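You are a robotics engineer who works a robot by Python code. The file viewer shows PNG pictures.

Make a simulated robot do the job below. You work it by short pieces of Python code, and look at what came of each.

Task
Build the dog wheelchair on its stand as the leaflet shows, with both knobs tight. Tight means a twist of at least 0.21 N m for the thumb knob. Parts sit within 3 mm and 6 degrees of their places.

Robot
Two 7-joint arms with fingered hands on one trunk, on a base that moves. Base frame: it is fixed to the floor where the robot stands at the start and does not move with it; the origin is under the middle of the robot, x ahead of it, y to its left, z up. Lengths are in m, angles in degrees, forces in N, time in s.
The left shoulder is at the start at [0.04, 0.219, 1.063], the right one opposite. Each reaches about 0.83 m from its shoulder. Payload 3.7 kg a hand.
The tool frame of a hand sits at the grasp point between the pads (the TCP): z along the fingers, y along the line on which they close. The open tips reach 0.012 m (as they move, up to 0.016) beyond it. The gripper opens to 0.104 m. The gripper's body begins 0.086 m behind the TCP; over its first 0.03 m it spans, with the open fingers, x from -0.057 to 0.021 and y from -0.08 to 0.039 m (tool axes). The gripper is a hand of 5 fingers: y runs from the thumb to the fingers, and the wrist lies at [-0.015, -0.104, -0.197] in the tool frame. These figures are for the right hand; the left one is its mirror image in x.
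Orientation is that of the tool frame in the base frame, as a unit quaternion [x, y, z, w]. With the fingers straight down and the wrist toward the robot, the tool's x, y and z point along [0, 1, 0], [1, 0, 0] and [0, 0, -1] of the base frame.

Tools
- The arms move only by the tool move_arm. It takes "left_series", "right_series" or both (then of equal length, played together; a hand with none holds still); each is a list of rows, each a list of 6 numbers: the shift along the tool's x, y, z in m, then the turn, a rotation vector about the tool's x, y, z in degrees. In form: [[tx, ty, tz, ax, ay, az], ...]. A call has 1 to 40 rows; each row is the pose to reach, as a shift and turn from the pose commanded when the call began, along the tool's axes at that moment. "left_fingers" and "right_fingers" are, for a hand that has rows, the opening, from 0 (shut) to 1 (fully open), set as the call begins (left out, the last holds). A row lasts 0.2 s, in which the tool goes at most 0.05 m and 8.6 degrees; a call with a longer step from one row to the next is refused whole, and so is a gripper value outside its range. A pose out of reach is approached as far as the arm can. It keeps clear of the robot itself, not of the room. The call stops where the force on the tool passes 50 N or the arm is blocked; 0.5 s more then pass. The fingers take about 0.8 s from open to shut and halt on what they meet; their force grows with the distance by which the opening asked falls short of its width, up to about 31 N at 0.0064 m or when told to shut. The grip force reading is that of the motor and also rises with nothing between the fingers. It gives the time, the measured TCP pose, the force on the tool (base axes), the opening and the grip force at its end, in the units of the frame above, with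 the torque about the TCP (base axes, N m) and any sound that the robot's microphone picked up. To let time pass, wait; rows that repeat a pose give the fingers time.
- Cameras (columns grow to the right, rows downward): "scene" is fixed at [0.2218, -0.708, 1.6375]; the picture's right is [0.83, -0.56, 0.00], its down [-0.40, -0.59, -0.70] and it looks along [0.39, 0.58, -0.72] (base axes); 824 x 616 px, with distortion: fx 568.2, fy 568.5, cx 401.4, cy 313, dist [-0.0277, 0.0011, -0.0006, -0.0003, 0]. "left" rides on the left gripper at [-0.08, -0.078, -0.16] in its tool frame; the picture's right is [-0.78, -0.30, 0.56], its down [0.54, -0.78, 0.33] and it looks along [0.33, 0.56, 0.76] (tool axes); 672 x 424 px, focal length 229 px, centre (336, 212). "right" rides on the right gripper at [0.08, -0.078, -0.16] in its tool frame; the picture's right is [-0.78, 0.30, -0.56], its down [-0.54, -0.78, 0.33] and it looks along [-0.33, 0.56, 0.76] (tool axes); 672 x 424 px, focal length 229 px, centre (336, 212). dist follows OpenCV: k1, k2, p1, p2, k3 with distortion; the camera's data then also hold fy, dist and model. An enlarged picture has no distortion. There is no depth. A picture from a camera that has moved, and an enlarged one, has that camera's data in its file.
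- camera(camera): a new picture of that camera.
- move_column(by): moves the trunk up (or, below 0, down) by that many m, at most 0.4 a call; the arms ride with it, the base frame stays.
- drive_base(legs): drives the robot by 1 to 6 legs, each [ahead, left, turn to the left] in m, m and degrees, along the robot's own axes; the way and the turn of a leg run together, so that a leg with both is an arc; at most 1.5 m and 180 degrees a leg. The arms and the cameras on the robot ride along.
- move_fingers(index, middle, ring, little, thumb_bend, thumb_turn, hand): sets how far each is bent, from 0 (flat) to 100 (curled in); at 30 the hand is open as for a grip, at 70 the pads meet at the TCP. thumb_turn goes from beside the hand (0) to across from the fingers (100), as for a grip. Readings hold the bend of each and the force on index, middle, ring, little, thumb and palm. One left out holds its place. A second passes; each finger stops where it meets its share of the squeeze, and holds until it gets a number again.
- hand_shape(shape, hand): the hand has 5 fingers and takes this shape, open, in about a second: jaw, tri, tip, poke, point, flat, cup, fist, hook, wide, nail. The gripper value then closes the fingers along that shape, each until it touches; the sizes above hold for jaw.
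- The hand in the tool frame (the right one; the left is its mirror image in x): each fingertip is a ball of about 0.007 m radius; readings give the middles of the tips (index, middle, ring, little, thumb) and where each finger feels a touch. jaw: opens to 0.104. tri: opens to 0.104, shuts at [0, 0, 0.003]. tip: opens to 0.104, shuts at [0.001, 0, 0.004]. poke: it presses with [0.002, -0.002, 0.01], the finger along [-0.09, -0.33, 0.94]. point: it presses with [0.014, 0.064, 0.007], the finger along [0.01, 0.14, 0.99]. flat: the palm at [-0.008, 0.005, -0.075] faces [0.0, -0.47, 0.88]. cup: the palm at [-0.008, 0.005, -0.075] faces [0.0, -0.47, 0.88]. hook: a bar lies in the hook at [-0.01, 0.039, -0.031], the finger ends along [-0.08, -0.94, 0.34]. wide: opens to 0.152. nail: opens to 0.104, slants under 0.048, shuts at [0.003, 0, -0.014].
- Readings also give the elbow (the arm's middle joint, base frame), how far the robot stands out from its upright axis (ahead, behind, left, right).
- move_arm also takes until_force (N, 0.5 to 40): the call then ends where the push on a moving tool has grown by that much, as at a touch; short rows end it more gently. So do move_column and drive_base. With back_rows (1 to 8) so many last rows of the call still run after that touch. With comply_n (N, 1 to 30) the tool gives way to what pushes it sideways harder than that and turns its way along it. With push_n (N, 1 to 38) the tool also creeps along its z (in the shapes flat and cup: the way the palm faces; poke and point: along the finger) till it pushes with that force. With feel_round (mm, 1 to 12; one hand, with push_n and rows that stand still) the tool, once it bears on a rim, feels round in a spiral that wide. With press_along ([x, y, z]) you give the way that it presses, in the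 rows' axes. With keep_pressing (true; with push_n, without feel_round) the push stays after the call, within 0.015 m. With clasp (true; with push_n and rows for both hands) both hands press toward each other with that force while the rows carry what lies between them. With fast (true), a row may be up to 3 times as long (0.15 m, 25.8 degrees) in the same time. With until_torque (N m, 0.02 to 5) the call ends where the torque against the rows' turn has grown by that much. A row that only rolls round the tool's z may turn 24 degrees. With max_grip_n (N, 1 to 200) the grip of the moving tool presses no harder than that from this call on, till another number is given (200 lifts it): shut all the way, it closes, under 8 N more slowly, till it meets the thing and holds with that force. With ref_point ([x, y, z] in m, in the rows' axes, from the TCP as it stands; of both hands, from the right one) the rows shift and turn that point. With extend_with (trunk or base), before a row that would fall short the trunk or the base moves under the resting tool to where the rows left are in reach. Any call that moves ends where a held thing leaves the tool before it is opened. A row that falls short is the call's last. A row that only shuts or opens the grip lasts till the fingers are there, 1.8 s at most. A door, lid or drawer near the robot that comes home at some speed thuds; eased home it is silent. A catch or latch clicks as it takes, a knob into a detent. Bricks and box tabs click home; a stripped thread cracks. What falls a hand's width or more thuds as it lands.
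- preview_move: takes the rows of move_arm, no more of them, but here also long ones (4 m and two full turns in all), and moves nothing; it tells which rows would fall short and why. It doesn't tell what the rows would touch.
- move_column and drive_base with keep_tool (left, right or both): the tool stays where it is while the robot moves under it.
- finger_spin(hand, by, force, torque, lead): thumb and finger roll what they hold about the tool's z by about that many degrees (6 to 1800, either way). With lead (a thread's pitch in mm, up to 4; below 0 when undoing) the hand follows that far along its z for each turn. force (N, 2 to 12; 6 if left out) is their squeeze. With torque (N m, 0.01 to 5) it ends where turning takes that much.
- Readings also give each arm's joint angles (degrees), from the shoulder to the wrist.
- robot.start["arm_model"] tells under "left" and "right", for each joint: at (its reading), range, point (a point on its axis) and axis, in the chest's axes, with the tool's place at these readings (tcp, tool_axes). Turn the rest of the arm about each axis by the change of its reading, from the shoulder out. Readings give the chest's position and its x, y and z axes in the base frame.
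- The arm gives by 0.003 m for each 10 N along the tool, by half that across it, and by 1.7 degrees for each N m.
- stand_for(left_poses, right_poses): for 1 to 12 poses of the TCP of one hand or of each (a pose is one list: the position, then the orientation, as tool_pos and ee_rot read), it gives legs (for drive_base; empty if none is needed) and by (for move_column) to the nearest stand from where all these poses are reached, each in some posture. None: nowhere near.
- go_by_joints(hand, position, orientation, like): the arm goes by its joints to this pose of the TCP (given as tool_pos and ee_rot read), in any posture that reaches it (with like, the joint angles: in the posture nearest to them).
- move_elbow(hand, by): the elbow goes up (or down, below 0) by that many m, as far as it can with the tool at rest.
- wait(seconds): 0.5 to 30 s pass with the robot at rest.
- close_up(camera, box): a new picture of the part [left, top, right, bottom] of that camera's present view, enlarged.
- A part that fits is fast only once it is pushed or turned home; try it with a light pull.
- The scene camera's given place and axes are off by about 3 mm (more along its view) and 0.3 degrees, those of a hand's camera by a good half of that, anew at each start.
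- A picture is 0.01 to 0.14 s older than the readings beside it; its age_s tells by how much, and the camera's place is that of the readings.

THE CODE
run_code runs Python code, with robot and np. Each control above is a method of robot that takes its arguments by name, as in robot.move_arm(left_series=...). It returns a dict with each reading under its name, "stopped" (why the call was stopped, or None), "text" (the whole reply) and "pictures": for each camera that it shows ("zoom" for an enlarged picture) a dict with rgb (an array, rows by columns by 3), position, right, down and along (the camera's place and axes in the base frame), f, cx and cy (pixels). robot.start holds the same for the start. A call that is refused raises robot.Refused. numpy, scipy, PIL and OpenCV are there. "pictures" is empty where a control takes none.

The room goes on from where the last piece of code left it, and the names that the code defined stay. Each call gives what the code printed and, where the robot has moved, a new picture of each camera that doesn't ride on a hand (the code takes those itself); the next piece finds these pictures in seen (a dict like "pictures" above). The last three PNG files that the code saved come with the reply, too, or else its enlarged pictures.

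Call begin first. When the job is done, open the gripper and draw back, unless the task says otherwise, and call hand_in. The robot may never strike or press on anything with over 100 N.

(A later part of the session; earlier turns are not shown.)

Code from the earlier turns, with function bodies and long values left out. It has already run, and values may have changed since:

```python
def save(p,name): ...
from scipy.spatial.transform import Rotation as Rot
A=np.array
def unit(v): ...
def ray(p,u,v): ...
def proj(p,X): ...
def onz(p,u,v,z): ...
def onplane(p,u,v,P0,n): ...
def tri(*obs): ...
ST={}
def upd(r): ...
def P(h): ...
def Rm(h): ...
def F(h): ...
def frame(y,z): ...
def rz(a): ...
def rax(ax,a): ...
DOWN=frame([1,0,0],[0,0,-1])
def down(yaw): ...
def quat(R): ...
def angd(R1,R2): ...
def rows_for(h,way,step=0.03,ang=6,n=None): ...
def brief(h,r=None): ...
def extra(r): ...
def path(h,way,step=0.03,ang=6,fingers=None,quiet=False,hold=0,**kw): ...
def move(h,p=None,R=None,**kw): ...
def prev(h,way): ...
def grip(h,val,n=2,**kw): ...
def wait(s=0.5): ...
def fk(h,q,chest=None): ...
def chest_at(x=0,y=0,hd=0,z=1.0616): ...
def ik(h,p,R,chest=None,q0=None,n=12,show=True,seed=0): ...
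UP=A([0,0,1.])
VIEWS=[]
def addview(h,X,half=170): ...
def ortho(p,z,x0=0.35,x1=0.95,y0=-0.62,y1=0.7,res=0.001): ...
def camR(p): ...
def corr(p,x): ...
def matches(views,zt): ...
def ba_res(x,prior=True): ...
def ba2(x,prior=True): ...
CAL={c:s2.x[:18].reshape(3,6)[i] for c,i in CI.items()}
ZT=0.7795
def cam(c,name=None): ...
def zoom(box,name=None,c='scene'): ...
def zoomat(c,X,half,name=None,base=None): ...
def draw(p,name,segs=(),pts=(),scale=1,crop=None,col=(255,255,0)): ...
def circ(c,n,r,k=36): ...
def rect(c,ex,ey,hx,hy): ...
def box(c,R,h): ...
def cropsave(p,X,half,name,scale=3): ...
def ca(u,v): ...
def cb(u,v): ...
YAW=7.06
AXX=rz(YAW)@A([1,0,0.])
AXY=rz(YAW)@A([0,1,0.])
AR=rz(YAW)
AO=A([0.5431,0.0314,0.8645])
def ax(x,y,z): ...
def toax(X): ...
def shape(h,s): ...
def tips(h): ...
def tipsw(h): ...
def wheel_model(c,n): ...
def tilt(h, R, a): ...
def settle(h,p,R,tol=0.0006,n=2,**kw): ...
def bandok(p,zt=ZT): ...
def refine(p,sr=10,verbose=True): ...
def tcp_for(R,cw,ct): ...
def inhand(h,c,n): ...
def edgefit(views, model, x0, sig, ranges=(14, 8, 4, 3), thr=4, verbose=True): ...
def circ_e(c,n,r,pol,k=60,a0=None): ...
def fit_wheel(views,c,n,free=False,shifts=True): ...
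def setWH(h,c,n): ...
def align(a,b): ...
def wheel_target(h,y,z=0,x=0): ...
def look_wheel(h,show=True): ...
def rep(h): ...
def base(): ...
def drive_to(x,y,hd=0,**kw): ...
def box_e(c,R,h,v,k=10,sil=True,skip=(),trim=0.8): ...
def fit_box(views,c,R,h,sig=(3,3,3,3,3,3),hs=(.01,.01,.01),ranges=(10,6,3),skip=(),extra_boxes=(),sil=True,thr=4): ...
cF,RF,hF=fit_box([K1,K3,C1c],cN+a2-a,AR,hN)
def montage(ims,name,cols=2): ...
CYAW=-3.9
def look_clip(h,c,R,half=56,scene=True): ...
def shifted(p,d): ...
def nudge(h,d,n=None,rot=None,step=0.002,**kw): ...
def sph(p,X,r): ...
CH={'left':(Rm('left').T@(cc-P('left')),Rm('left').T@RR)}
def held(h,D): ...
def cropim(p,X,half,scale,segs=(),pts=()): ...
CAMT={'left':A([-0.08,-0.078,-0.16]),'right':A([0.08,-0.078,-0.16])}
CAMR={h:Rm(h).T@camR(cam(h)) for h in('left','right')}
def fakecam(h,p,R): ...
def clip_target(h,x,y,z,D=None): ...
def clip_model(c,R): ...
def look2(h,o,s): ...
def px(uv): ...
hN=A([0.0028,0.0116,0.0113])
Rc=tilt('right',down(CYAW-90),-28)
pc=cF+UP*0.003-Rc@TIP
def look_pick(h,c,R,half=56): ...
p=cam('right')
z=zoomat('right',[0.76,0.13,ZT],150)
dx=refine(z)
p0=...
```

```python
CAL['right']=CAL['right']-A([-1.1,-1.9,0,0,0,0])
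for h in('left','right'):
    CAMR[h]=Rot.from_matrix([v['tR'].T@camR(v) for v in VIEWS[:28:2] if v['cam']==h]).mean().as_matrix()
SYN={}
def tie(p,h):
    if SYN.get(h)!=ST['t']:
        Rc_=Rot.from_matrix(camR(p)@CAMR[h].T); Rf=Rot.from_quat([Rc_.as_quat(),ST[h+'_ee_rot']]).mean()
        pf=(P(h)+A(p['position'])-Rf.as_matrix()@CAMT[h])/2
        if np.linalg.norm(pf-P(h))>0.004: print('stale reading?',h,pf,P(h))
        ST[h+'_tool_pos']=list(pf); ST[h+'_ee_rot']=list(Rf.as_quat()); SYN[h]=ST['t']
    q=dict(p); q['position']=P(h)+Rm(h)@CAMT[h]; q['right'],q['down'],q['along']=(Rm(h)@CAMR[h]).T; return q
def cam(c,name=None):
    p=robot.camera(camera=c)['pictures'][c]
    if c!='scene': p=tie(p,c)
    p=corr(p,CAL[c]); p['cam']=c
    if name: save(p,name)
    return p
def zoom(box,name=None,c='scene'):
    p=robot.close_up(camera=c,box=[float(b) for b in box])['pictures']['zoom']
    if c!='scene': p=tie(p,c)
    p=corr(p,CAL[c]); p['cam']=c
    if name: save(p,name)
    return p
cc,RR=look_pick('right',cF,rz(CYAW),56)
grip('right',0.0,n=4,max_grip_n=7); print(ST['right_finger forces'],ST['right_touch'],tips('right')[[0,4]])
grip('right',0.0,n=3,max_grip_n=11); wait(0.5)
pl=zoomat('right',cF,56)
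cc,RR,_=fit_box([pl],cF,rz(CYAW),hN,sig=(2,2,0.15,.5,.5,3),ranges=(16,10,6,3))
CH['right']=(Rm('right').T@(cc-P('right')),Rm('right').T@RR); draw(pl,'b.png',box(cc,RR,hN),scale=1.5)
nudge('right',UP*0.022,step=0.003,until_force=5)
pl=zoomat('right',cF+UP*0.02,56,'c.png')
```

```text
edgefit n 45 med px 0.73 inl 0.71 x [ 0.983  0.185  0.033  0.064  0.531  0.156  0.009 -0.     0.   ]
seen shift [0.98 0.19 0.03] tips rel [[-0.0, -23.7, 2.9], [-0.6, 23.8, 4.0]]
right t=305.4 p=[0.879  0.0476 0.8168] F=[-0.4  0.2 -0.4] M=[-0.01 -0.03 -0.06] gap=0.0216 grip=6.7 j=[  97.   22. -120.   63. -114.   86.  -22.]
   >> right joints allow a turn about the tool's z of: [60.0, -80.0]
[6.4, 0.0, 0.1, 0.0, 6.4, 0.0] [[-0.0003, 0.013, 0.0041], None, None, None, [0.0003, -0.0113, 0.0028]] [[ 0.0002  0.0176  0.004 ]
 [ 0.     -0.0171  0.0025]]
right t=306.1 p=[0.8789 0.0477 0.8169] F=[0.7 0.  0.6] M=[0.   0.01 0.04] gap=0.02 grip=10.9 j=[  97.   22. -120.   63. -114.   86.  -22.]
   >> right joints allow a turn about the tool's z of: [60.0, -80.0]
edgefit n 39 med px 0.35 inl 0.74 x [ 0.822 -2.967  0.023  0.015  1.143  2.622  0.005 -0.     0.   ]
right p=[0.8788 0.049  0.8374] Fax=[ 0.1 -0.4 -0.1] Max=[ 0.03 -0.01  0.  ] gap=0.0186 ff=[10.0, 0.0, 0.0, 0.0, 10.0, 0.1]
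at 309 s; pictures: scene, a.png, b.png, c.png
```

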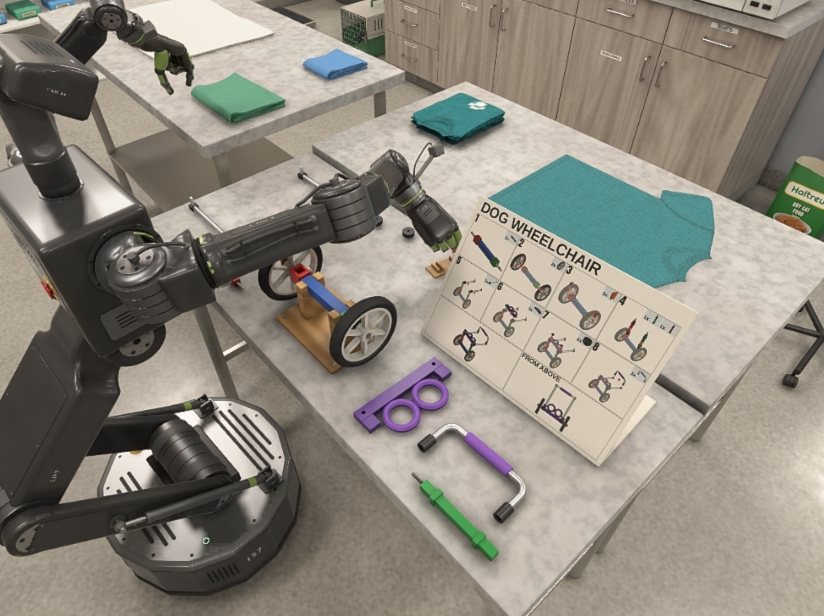

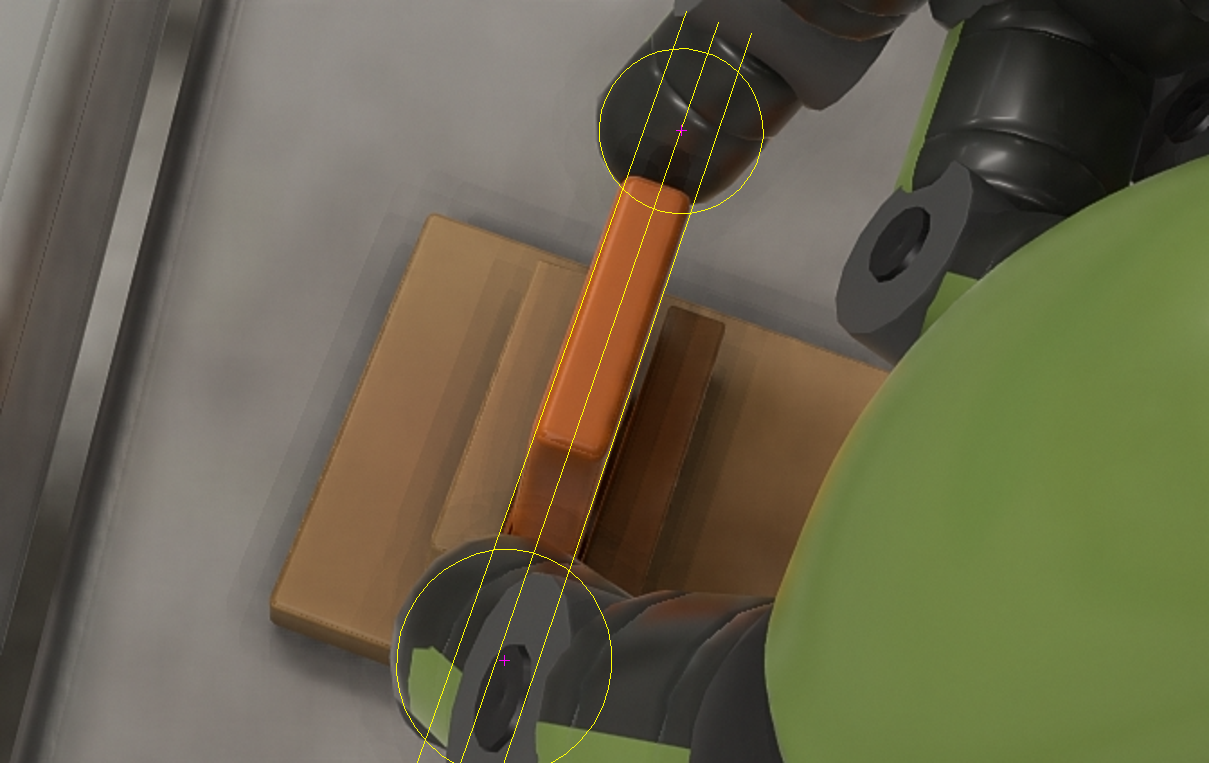

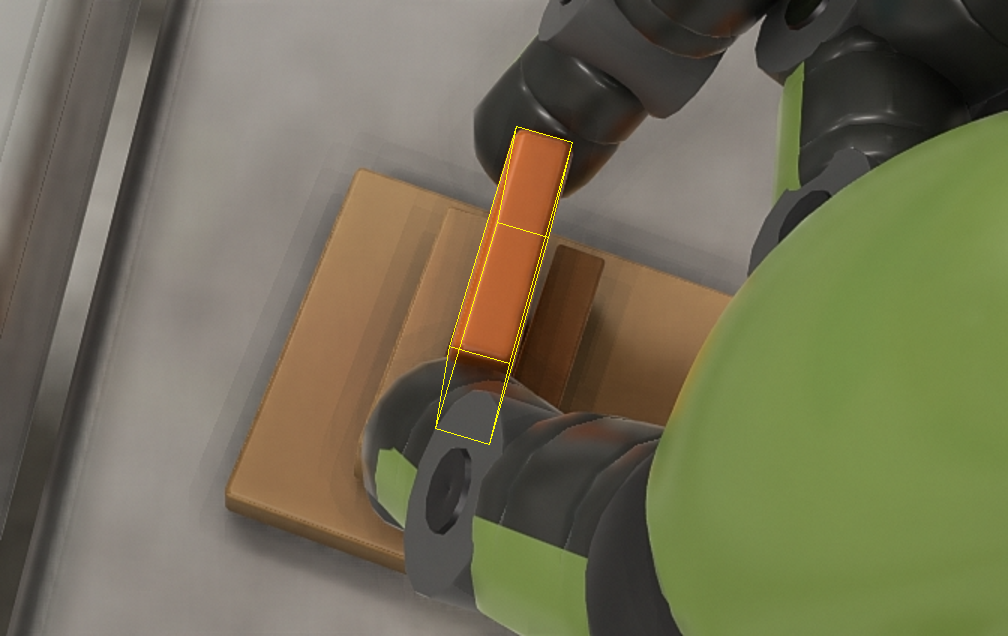

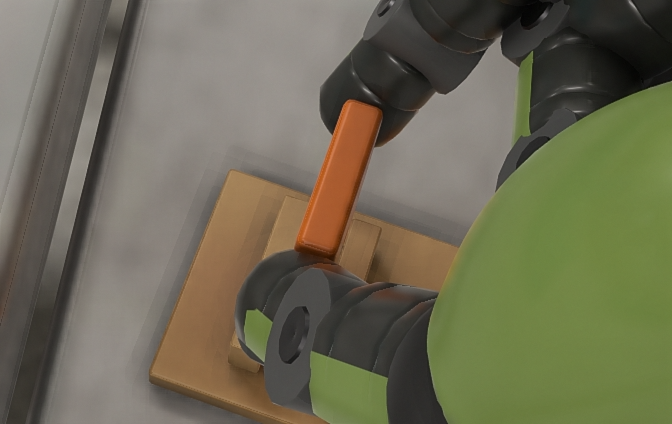

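```python
move('right',P('right')+UP*0.05,None,step=0.01)
path('right',[(pc+A([-0.05,0.09,0.16]),Rc),([0.64,0.17,1.05],down(-20))],step=0.015,ang=4)
drive_to(-0.05,-0.17,10)
brief('left');brief('right')
Rk=tilt('right',down(YAW),-28)
way=[(ax(-0.03,-0.21,0.16),Rk),(ax(0,-0.19,0.10),Rk)]
prev('right',way+[(ax(0,-0.138,0.02),Rk)])
path('right',way,step=0.015,ang=4)
Rv=rz(2*YAW)@rax([0,1,0],-8)@DOWN; pv=ax(-0.245,-0.16,0.135)-Rv@CAMT['left']; print(pv)
way=[([0.36,0.12,1.02],Rv),(pv+A([-0.02,0,0.08]),Rv),(pv,Rv)]
prev('left',way)
```

```text
right t=310.3 p=[0.879  0.0467 0.8892] F=[ 0.9 -0.4 -0.1] M=[-0.02  0.04 -0.01] gap=0.0186 grip=11.0 j=[ 104.   24. -118.   65. -111.   92.  -26.]
   >> right joints allow a turn about the tool's z of: [50.0, -130.0]
   err mm [ 0.8 -2.   2.1] deg None
right t=317.5 p=[0.6413 0.1697 1.0489] F=[-0.2  0.1  0.1] M=[0.01 0.04 0.  ] gap=0.019 grip=10.8 j=[ 133.   34. -104.  112.  -89.   96.  -79.]
   >> right joints allow a turn about the tool's z of: [110.0, -80.0]
base [-0.049  -0.1665 10.7   ] None
left t=320.7 p=[0.296  0.303  1.0515] F=[0.1 0.5 0.8] M=[ 0.   -0.02  0.  ] gap=0.0392 grip=0.1 j=[ 92.  77. -53. 110.  79. -98.  37.]
right t=320.7 p=[ 0.4128 -0.228   1.0484] F=[ 0.8  0.2 -0.1] M=[0.02 0.   0.  ] gap=0.0184 grip=11.1 j=[ 133.   34. -104.  112.  -89.   96.  -79.]
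every row is in reach
right fingertips at the last pose, as now bent (base frame): [[0.576, -0.1, 0.882], [0.562, -0.14, 0.933], [0.562, -0.158, 0.93], [0.561, -0.171, 0.929], [0.543, -0.105, 0.882]]
right t=324.3 p=[ 0.5637 -0.1567  0.963 ] F=[0.6 0.  1. ] M=[ 0.03  0.01 -0.06] gap=0.0188 grip=11.2 j=[ 105.   40.  -99.   90.  -98.   49. -111.]
   >> right joints allow a turn about the tool's z of: [110.0, -30.0]
[ 0.3966 -0.0556  0.8519]
every row is in reach
left fingertips at the last pose, as now bent (base frame): [[0.423, -0.048, 0.851], [0.385, -0.049, 0.898], [0.377, -0.034, 0.906], [0.372, -0.024, 0.912], [0.372, -0.061, 0.845]]
at 324 s; pictures: scene
```

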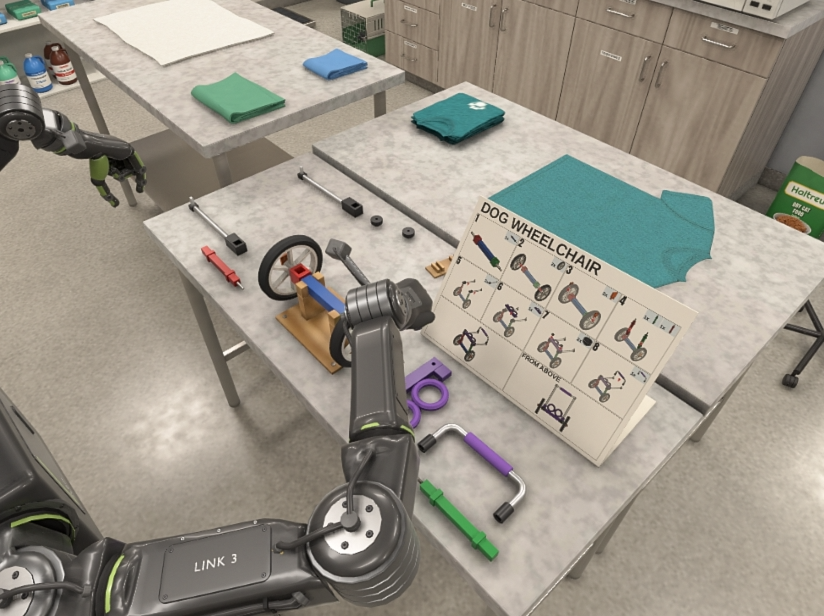

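```python
path('left',way,step=0.02,fingers=0.1)
c,R=held('right',CH); v1=zoomat('right',c,56)
c2_,R2_,_=fit_box([v1],c,R,hN,sig=(2,2,.2,.5,.5,3),ranges=(16,10,6,3)); CH['right']=(Rm('right').T@(c2_-P('right')),Rm('right').T@R2_)
p,R=clip_target('right',0,0.162,0.065); move('right',p,R,step=0.01)
p,R=clip_target('right',0,0.147,0.040); move('right',p,R,step=0.004,until_force=2)
PRONG=[(A([0,s*0.0062,-0.0186]),A([0.003,0.003,0.0073]),((2,1),(2,-1))) for s in(1,-1)]
v1=zoomat('right',ax(0,-0.136,0.015),56); v3=zoomat('left',ax(0,-0.136,0.012),56); c,R=held('right',CH)
draw(v1,'a.png',clip_model(c,R)+[circ(ax(0,-0.132,0),AXY,0.005)],scale=1.5); draw(v3,'b.png',clip_model(c,R),scale=1.8);
```

```text
left t=330.3 p=[ 0.3975 -0.0537  0.8519] F=[0.3 0.3 0.1] M=[0.02 0.   0.  ] gap=0.0081 grip=0.0 j=[ 87.  24. -92. 120.  42. -96.  98.]
   >> left joints allow a turn about the tool's z of: [250.0, -80.0]
edgefit n 41 med px 0.19 inl 0.88 x [-1.54   0.464  0.046  0.469  0.478 -1.792 -0.001  0.002  0.001]
right t=332.2 p=[ 0.5627 -0.1302  0.9379] F=[ 0.1 -0.2  0.7] M=[ 0.    0.   -0.02] gap=0.0188 grip=11.3 j=[ 104.   37. -102.   91. -103.   46. -103.]
   >> right joints allow a turn about the tool's z of: [110.0, -40.0]
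   err mm [1.4 1.5 2.8] deg 0.15
right t=334.2 p=[ 0.5602 -0.1169  0.9109] F=[ 0.   0.2 -0.8] M=[ 0.01 -0.01  0.01] gap=0.0188 grip=10.8 j=[ 101.   35. -103.   91. -108.   44.  -99.]
   >> right joints allow a turn about the tool's z of: [110.0, -40.0]
   err mm [ 0.7 -0.1  0.8] deg 0.15
at 334 s; pictures: scene, a.png, b.png
```

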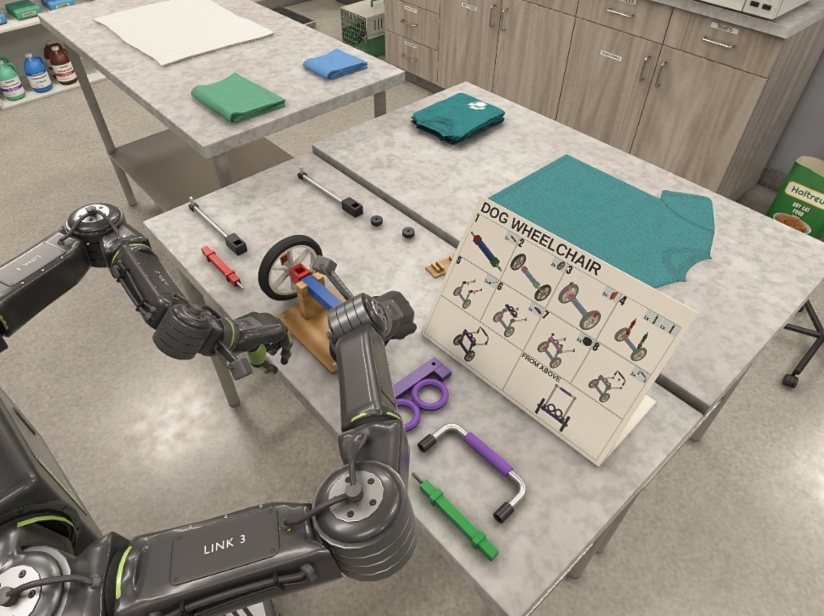

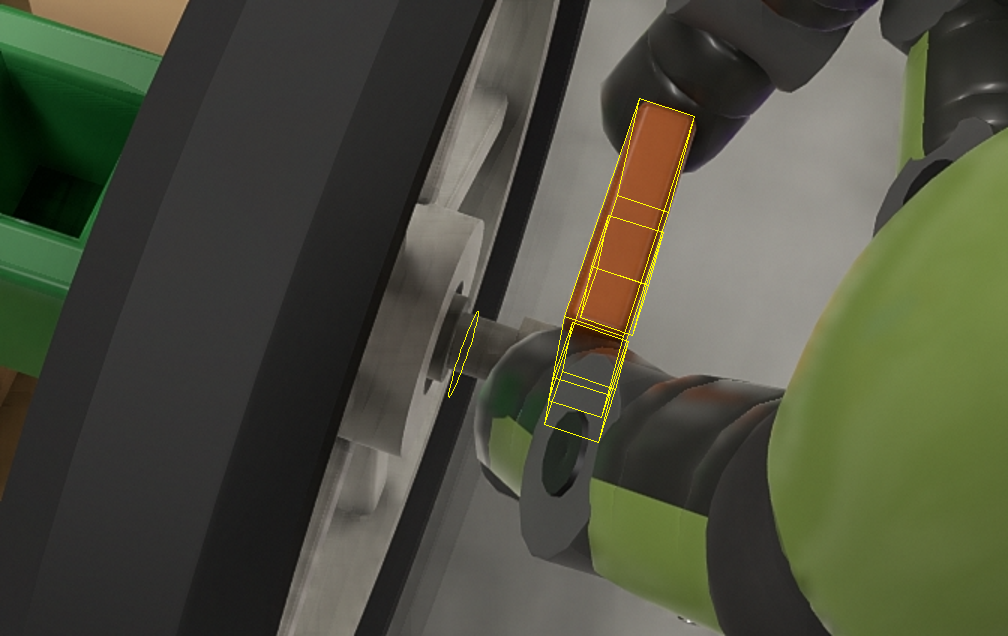

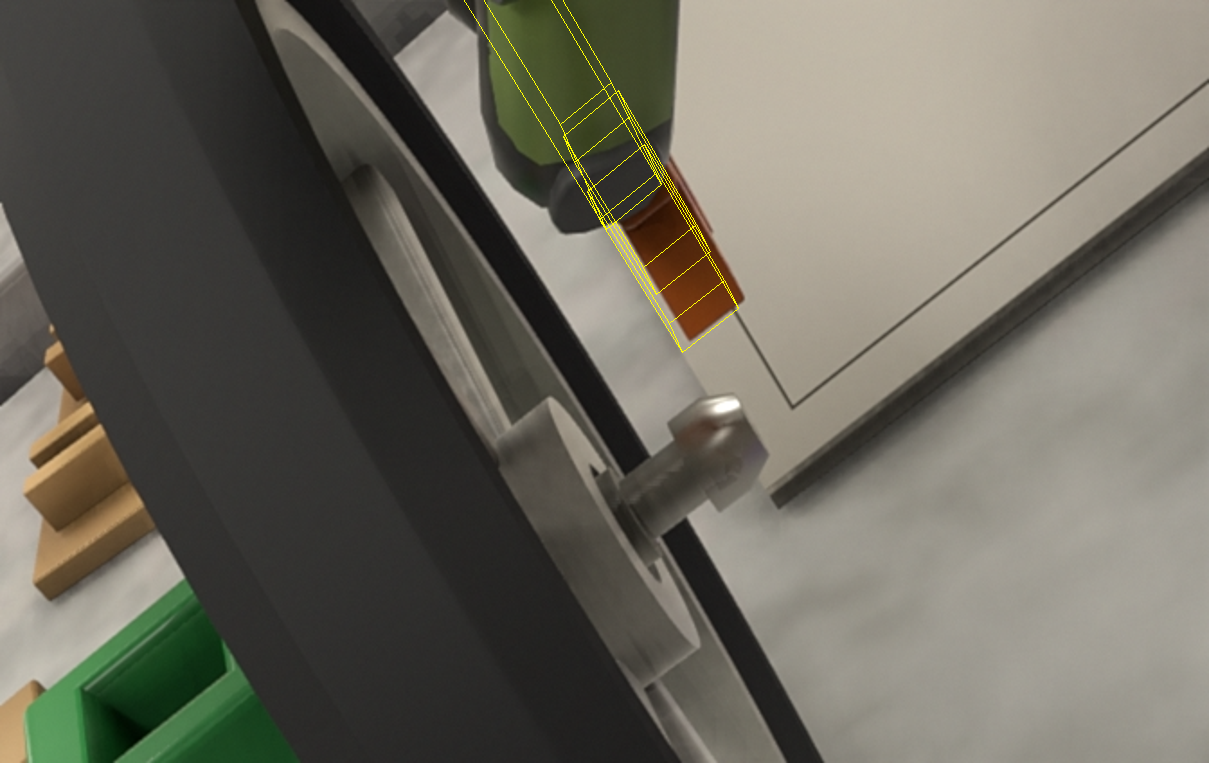

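```python
for nm,uv in(('sh top',(609,470)),('sh bot',(664,556)),('head top',(668,423)),('head bot',(720,511))): print(nm,toax(onplane(v3,uv[0]/1.8,uv[1]/1.8,AO,AXX))*1000)
for uv in((690,340),(744,299)): print('prong',toax(onplane(v3,uv[0]/1.8,uv[1]/1.8,AO-AXX*0.009,AXX))*1000)
for nm,uv in(('sh far',(472,299)),('sh near',(445,385)),('head far',(524,318))): print(nm,toax(onz(v1,uv[0]/1.5,uv[1]/1.5,AO[2]))*1000)
print('hub',toax(onz(v1,484/1.5,218/1.5,AO[2]))*1000,toax(onz(v1,402/1.5,456/1.5,AO[2]))*1000)
print('clip',toax(c)*1000)
```

```text
sh top [  -0.     -131.8945    4.4491]
sh bot [  -0.     -131.6949   -6.7364]
head top [  -0.     -138.8478    4.5848]
head bot [  -0.     -138.5244   -6.4371]
prong [  -9.     -144.9698   14.5365]
prong [  -9.     -150.6698   14.4423]
sh far [   6.5765 -130.6105    0.    ]
sh near [  -4.0393 -131.1446    0.    ]
head far [   6.3601 -137.0482    0.    ]
hub [  16.5538 -128.5808    0.    ] [ -13.1386 -129.4058    0.    ]
clip [  -0.1572 -146.8403   40.0231]
at 334 s; pictures: none, as the robot has not moved
```

```python
nudge('right',-UP*0.003+AXX*0.0014)
nudge('right',AXY*0.0126,until_force=2)
nudge('right',-UP*0.005,until_force=2); wait(0.5)
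def look2(h,o,s,y=0.135):
    g=ax(0,s*y,0.004)
    v1=zoomat(h,g,56); v3=zoomat(o,g,56); save(v1,'a.png'); cropim(v3,g,130,3).save('b.png'); u,v=proj(v3,g); return v1,v3,(int(u-130),int(v-97.5))
v1,v3,o=look2('right','left',-1)
```

```text
right p=[ 0.5617 -0.1171  0.9071] Fax=[-0.5 -0.1  0.5] Max=[ 0.02 -0.01  0.  ] gap=0.0188 ff=[9.7, 0.0, 0.1, 0.1, 9.9, 0.0] 
right p=[ 0.5588 -0.1053  0.9075] Fax=[-0.5 -0.3 -0.7] Max=[0.02 0.01 0.01] gap=0.0181 ff=[9.6, 0.0, 0.0, 0.0, 9.7, 0.0] 
right p=[ 0.5592 -0.1045  0.9025] Fax=[-0.1  1.1  0.2] Max=[0.03 0.01 0.01] gap=0.0181 ff=[9.8, 0.0, 0.1, 0.1, 9.7, 0.0]
at 338 s; pictures: scene, a.png, b.png
```

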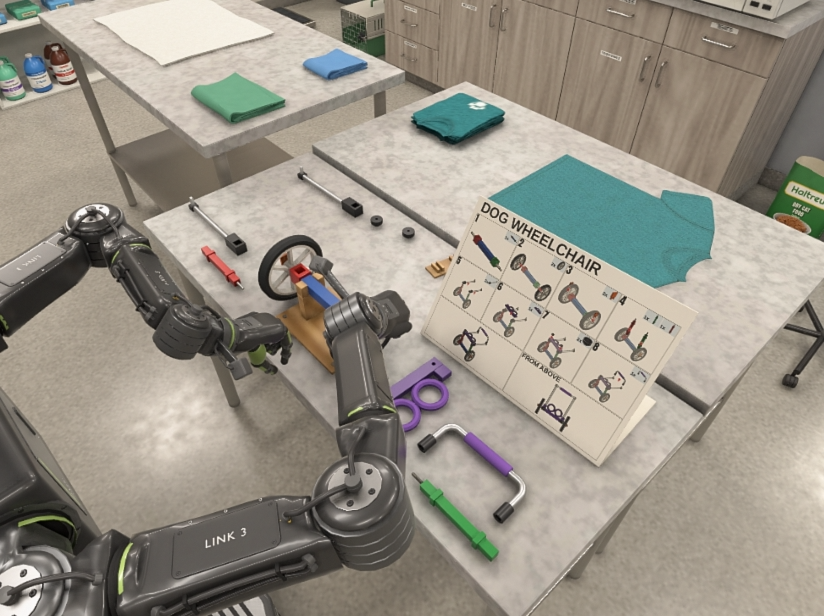

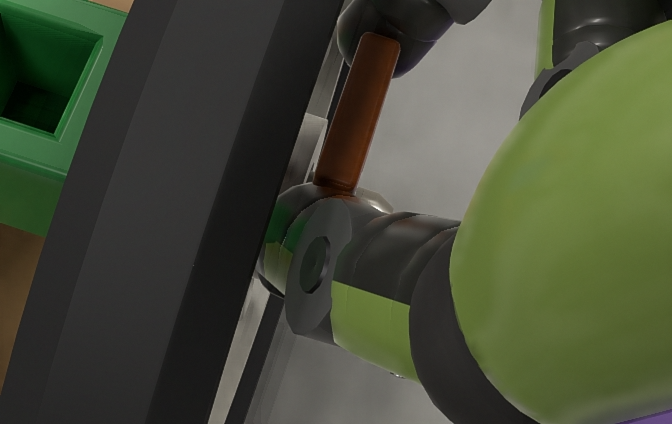

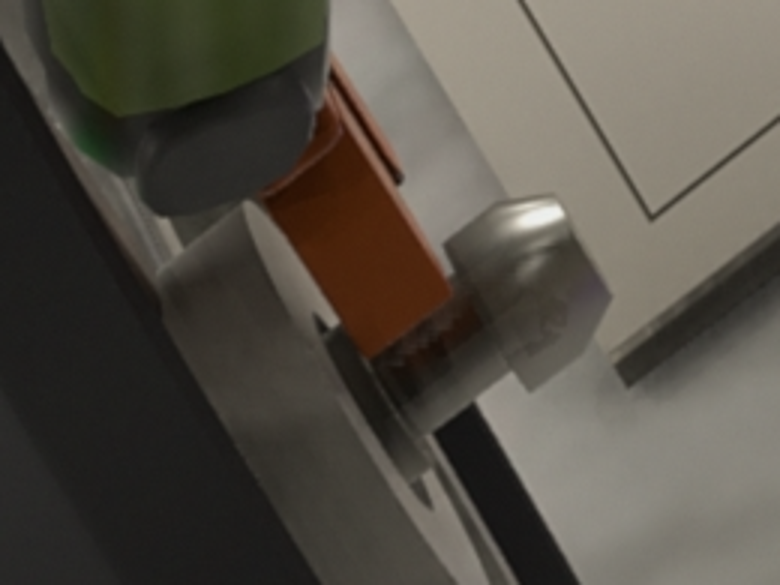

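```python
for nm,uv in(('sh top',(345,322)),('sh bot',(434,464)),('head top',(443,245)),('head bot',(529,391))): print(nm,toax(onplane(v3,*px(uv),AO,AXX))*1000)
pr=[toax(onplane(v3,*px(uv),AO-AXX*0.009,AXX))*1000 for uv in((368,359),(453,293))]; print(pr)
for i in range(14):
    r=nudge('right',-UP*0.0015,step=0.0007); print('    ',tips('right')[[0,4]].ravel())
    if F('right')[2]>3 or tips('right')[0,0]>0.004 or 'snap' in r['text']: break
wait(0.5); v1,v3,o=look2('right','left',-1)
```

```text
sh top [  -0.     -131.9347    4.4529]
sh bot [  -0.     -131.6516   -6.5551]
head top [   0.     -138.8347    4.5348]
head bot [  -0.     -138.4999   -6.4322]
[array([  -9.    , -132.8019,    6.5348]), array([  -9.    , -138.5968,    6.593 ])]
right p=[ 0.5585 -0.1055  0.9009] Fax=[ 0.2 -0.  -0.2] Max=[0.01 0.03 0.04] gap=0.0181 ff=[9.6, 0.0, 0.1, 0.0, 9.7, 0.1] 
     [ 0.0014  0.0164  0.0039 -0.0002 -0.0164  0.0032]
right p=[ 0.5585 -0.104   0.8983] Fax=[-0.1  0.8 -0.1] Max=[-0.02 -0.03  0.02] gap=0.0181 ff=[9.6, 0.0, 0.0, 0.0, 9.7, 0.1] 
     [ 0.0014  0.0164  0.0039 -0.0002 -0.0164  0.0032]
right p=[ 0.5589 -0.1052  0.8962] Fax=[-0.5  0.4  0.2] Max=[ 0.01 -0.04  0.03] gap=0.0181 ff=[9.6, 0.1, 0.0, 0.0, 9.8, 0.1] 
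     [ 0.0014  0.0164  0.0039 -0.0002 -0.0164  0.0032]
right p=[ 0.5583 -0.1046  0.8962] Fax=[ 0.4  0.3 -0.4] Max=[-0.01  0.03 -0.02] gap=0.0181 ff=[9.7, 0.0, 0.1, 0.0, 9.6, 0.0] 
     [ 0.0014  0.0164  0.0039 -0.0002 -0.0164  0.0032]
right p=[ 0.5593 -0.1044  0.8959] Fax=[-0.4  0.1  0.4] Max=[-0.02  0.01  0.01] gap=0.0181 ff=[9.7, 0.1, 0.1, 0.0, 9.7, 0.1] 
     [ 0.0014  0.0164  0.0039 -0.0002 -0.0164  0.0032]
right p=[ 0.5595 -0.1047  0.8945] Fax=[-0.6 -0.9 -0.2] Max=[ 0.01 -0.04 -0.01] gap=0.0181 ff=[9.7, 0.0, 0.0, 0.1, 9.7, 0.0] 
     [ 0.0014  0.0164  0.0039 -0.0002 -0.0164  0.0032]
right p=[ 0.5597 -0.1041  0.8921] Fax=[ 0.1 -0.4 -0.5] Max=[-0.   -0.01  0.  ] gap=0.019 ff=[10.4, 0.0, 0.0, 0.0, 10.1, 0.0] 
     [ 0.0014  0.0164  0.0039  0.0009 -0.0157  0.0032]
right p=[ 0.5581 -0.1047  0.8903] Fax=[0.4 0.3 0.7] Max=[-0.   -0.02  0.01] gap=0.0196 ff=[10.4, 0.0, 0.0, 0.0, 10.1, 0.0] 
     [ 0.0014  0.0164  0.0039  0.0009 -0.0157  0.0032]
right p=[ 0.5593 -0.1044  0.8887] Fax=[-1.2  0.3  0.1] Max=[-0.05 -0.02 -0.01] gap=0.0195 ff=[10.2, 0.0, 0.1, 0.0, 10.2, 0.1] 
     [ 0.0014  0.0164  0.0039  0.0009 -0.0157  0.0032]
right p=[ 0.5592 -0.1056  0.8885] Fax=[-0.8 -0.1  0.5] Max=[-0.   -0.01 -0.04] gap=0.0187 ff=[9.8, 0.1, 0.0, 0.0, 9.8, 0.0] 
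     [ 0.0014  0.0164  0.0039 -0.0002 -0.0163  0.0034]
right p=[ 0.5587 -0.1038  0.8864] Fax=[ 0.6 -0.3 -0.2] Max=[ 0.04 -0.01  0.  ] gap=0.0187 ff=[9.9, 0.0, 0.0, 0.0, 9.8, 0.0] 
     [ 0.0014  0.0164  0.0039 -0.0002 -0.0163  0.0034]
right p=[ 0.5579 -0.1039  0.8849] Fax=[ 0.7 -0.3  3.1] Max=[ 0.01 -0.01 -0.04] gap=0.0197 ff=[10.6, 0.0, 0.0, 0.1, 10.4, 0.0] 
     [ 0.0014  0.0164  0.0039  0.0011 -0.016   0.0024]
at 350 s; pictures: scene, a.png, b.png
```

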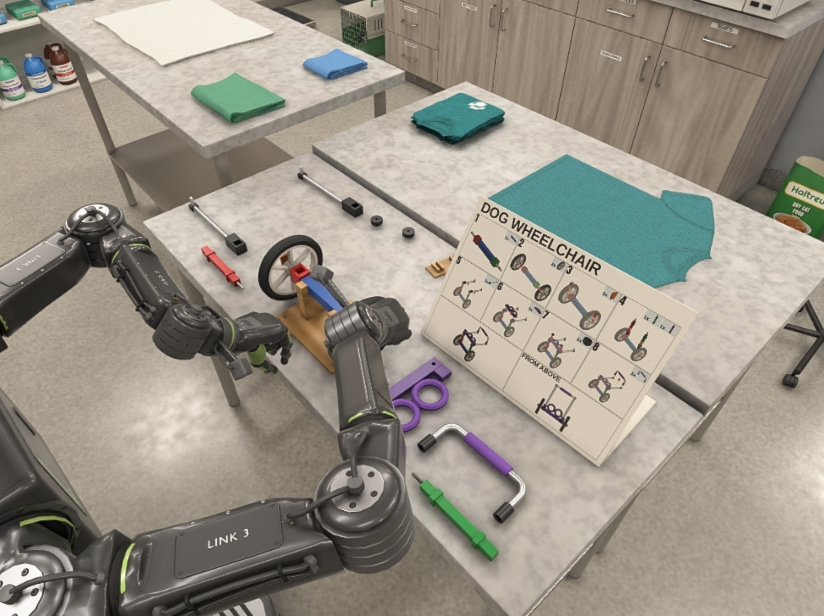

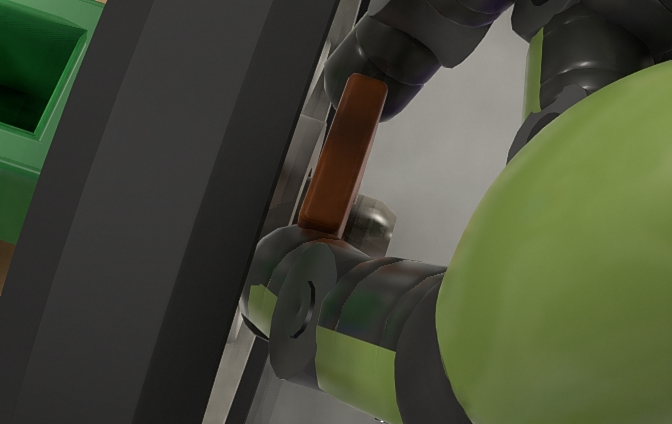

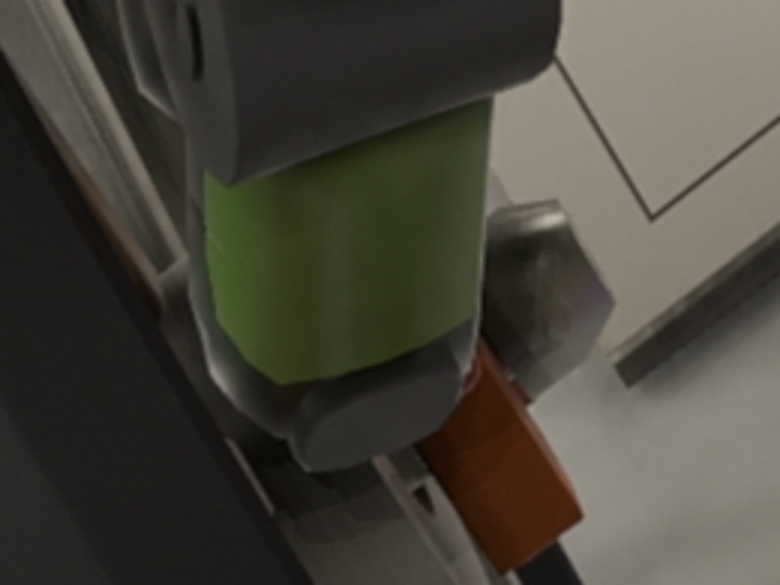

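```python
print('snap' in ST['text'],F('right'))
print([toax(onplane(v3,*px(uv),AO-AXX*0.009,AXX))*1000 for uv in((503,574),(583,517))])
for i in range(3):
    r=nudge('right',-UP*0.001,step=0.0007,hold=1); print('    ',tips('right')[[0,4]].ravel())
    if F('right')[2]>6 or tips('right')[0,0]>0.004 or 'snap' in r['text']: break
v1,v3,o=look2('right','left',-1)
```

```text
True [-0.8 -0.1  3. ]
[array([  -9.    , -132.3566,  -10.0406]), array([  -9.    , -137.9231,  -10.0984])]
right p=[ 0.5579 -0.104   0.8852] Fax=[0.1 0.2 3.8] Max=[-0.01 -0.02 -0.02] gap=0.0186 ff=[10.8, 0.1, 0.0, 0.0, 10.3, 0.0] 
     [ 0.0014  0.0164  0.0039  0.0011 -0.016   0.0024]
right p=[ 0.5579 -0.104   0.8847] Fax=[ 1.6 -0.6  5.5] Max=[ 0.05  0.01 -0.02] gap=0.0189 ff=[10.9, 0.0, 0.0, 0.0, 10.8, 0.0] 
     [ 0.0014  0.0164  0.0039  0.0011 -0.016   0.0024]
right p=[ 0.5592 -0.1044  0.8831] Fax=[-1.  -1.8  5.3] Max=[-0.02  0.    0.  ] gap=0.0189 ff=[10.7, 0.0, 0.0, 0.0, 11.2, 0.0] 
     [ 0.0014  0.0164  0.0039  0.0006 -0.0169  0.0031]
at 352 s; pictures: scene, a.png, b.png
```

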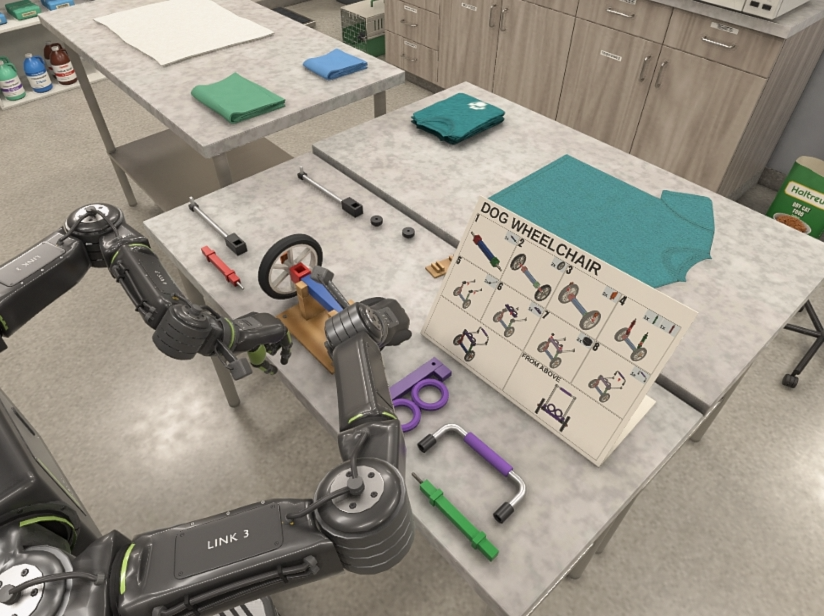

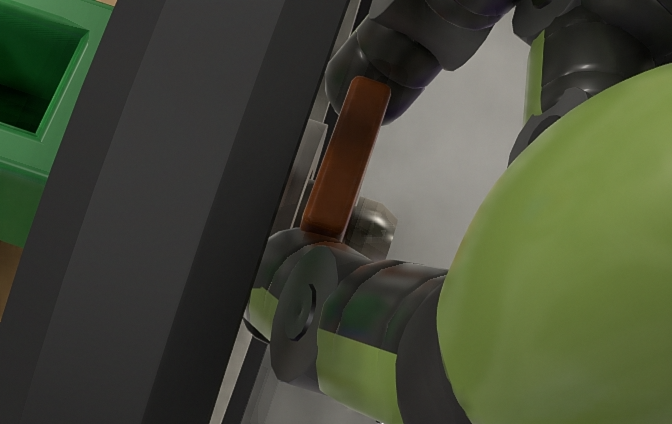

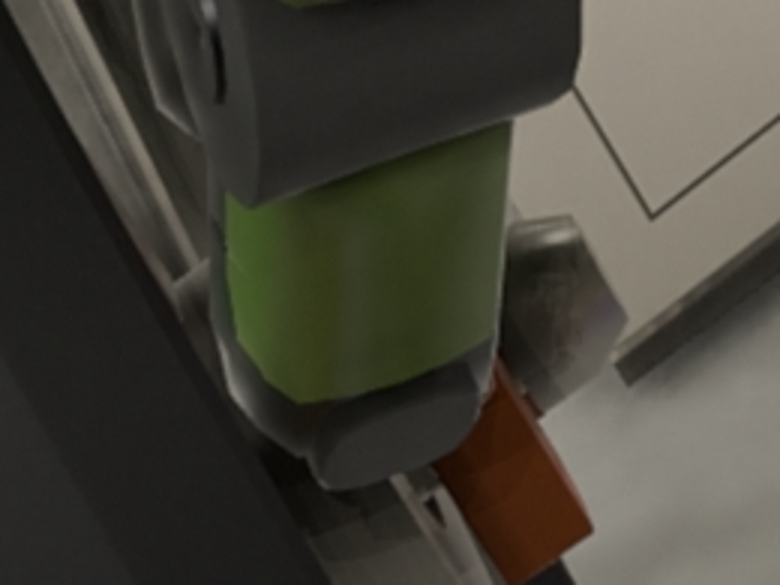

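```python
def wait(s=0.5):
    r=upd(robot.wait(seconds=s))
    for l in r['text'].split('\n'):
        if 'heard' in l: print('   >>',l)
    return r
for i in range(6):
    nudge('right',UP*0.0015,step=0.0007)
    if F('right')[2]<1: break
grip('right',0.36,n=3)
nudge('right',-AXY*0.025+UP*0.012,step=0.003,until_force=2)
nudge('right',-AXY*0.03+UP*0.02,step=0.01); wait()
v1,v3,o=look2('right','left',-1)
c2_,R2_,_=fit_box([v1,v3],ax(0,-0.135,0.0145),rz(YAW+90),hN,sig=(2,2,2,4,4,5),ranges=(16,10,6,3)); print(toax(c2_)*1000,Rot.from_matrix(rz(YAW+90).T@R2_).as_euler('xyz',degrees=True))
```

```text
right p=[ 0.5601 -0.1051  0.884 ] Fax=[-1.  -0.5  5.9] Max=[ 0.04 -0.01  0.03] gap=0.0189 ff=[10.9, 0.0, 0.0, 0.0, 10.8, 0.0] 
right p=[ 0.5589 -0.1041  0.8844] Fax=[ 1.7 -0.4  2.7] Max=[-0.   -0.02 -0.07] gap=0.0189 ff=[11.1, 0.1, 0.0, 0.0, 10.4, 0.1] 
right p=[ 0.5589 -0.1044  0.8847] Fax=[0.9 1.3 0.7] Max=[-0.02  0.01 -0.01] gap=0.0188 ff=[11.1, 0.1, 0.0, 0.0, 10.0, 0.1] 
right t=355.8 p=[ 0.5588 -0.1041  0.8845] F=[-0.6  0.  -0.3] M=[-0.02  0.    0.04] gap=0.037 grip=0.1 j=[  98.   33. -103.   90. -112.   43.  -96.]
   >> right joints allow a turn about the tool's z of: [110.0, -20.0]
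right p=[ 0.5624 -0.128   0.8966] Fax=[-0.1  0.2  0.1] Max=[ 0.03 -0.01  0.02] gap=0.037 ff=[0.0, 0.0, 0.1, 0.0, 0.0, 0.1] 
right p=[ 0.568  -0.1593  0.9186] Fax=[-0.6 -0.  -0.1] Max=[-0.02  0.04 -0.01] gap=0.037 ff=[0.0, 0.0, 0.1, 0.0, 0.0, 0.0] 
edgefit n 74 med px 0.32 inl 0.84 x [ 0.642  0.759 -1.075  3.334 -2.898 -1.164 -0.002 -0.003 -0.003]
[   0.7307 -134.3256   13.4247] [-3.2589 -2.9845 -1.0793]
at 360 s; pictures: scene, a.png, b.png
```

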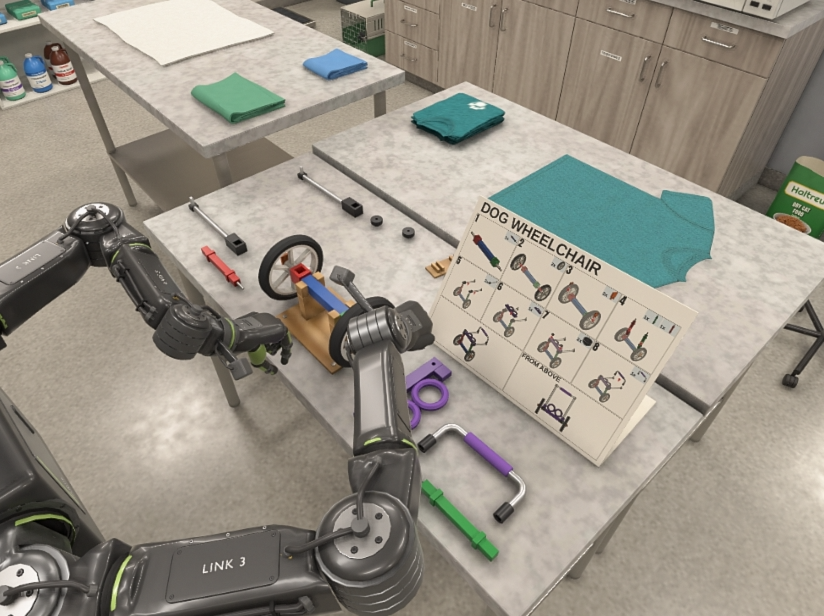

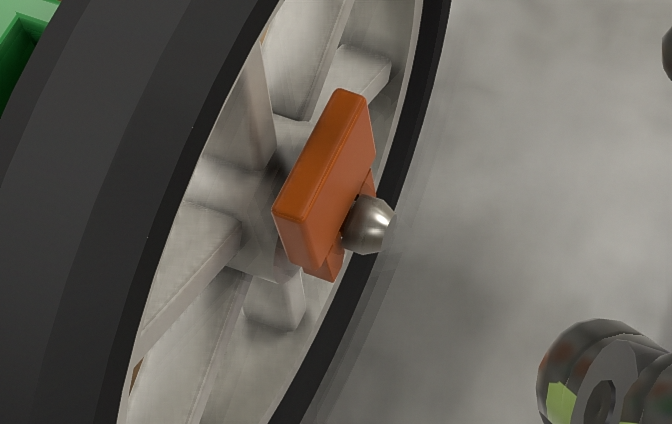

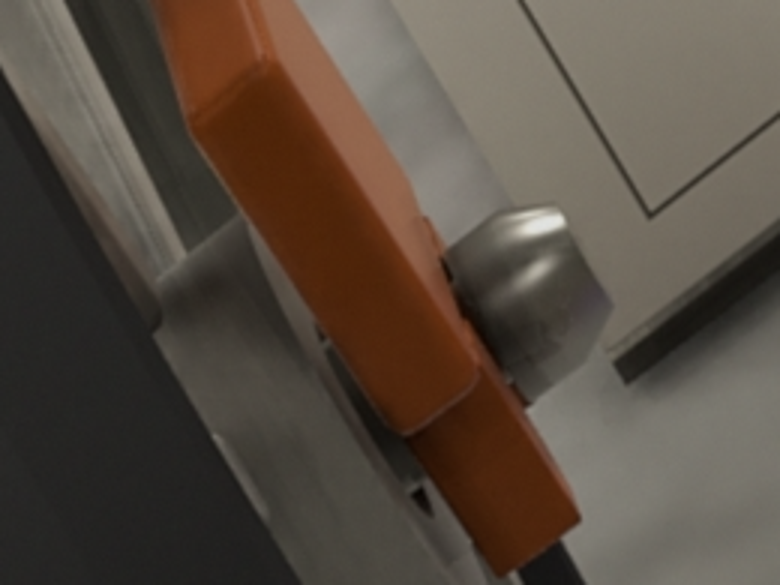

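```python
vL,vR=v3,v1
move('left',P('left')+A([-0.02,0.08,0.17]),None,step=0.02)
move('left',[0.40,0.28,1.02],down(10),step=0.025)
move('right',ax(-0.03,-0.24,0.13),None,step=0.02)
move('right',[0.47,-0.45,0.93],down(YAW),step=0.025,ang=5)
z=zoomat('scene',ax(0,-0.02,0),80); 
def axle_model(c,R): return [rect(c+R@A([0,s*0.0846,0.0176]),R[:,0],R[:,1],0.0094,0.0094) for s in(1,-1)]+box(c,R,[0.012,0.068,0.012])
draw(z,'a.png',axle_model(ax(0,0.002,0),AR),scale=1.5)
zc=zoomat('scene',ax(0,-0.135,0.01),69)
c2_,R2_,_=fit_box([vL,vR,zc],ax(0,-0.135,0.0145),rz(YAW+90),hN,sig=(2,2,2,4,4,5),ranges=(16,10,6,3)); print(toax(c2_)*1000,Rot.from_matrix(rz(YAW+90).T@R2_).as_euler('xyz',degrees=True))
cropim(zc,c2_,100,4,clip_model(c2_,R2_)).save('b.png')
```

```text
left t=363.1 p=[0.3759 0.025  1.0222] F=[-0.2  0.2  0.3] M=[-0.02 -0.03 -0.03] gap=0.0081 grip=0.0 j=[ 104.   38.  -75.  122.   67. -101.   82.]
   >> left joints allow a turn about the tool's z of: [230.0, -130.0]
   err mm [-1.3 -1.5 -0. ] deg None
left t=365.7 p=[0.4008 0.281  1.0209] F=[ 0.4 -0.3  0.3] M=[ 0.04 -0.02 -0.02] gap=0.0081 grip=0.1 j=[ 97.  65. -69.  96.  77. -84.  29.]
   >> left joints allow a turn about the tool's z of: [100.0, -130.0]
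   err mm [0.8 1.  0.9] deg 0.16
right t=367.3 p=[ 0.5429 -0.2118  0.9944] F=[ 0.3 -0.2 -0.2] M=[-0.04  0.   -0.01] gap=0.037 grip=0.0 j=[ 110.   50.  -99.   98.  -94.   52. -114.]
   >> right joints allow a turn about the tool's z of: [120.0, -30.0]
   err mm [ 0.1 -1.3 -0.1] deg None
right t=370.1 p=[ 0.472  -0.4511  0.9297] F=[ 0.   0.6 -0.4] M=[-0.03 -0.04  0.  ] gap=0.037 grip=0.0 j=[ 114.   82. -104.  116. -106.   68. -139.]
   >> right joints allow a turn about the tool's z of: [320.0, -20.0]
   err mm [ 2.  -1.1 -0.3] deg 0.46
edgefit n 105 med px 0.43 inl 0.74 x [-1.261  0.731 -0.1    0.502 -1.09   4.557  0.003  0.006  0.003]
[  -1.1617 -134.12     14.4003] [-1.1567 -0.3183  4.56  ]
at 370 s; pictures: scene, a.png, b.png
```

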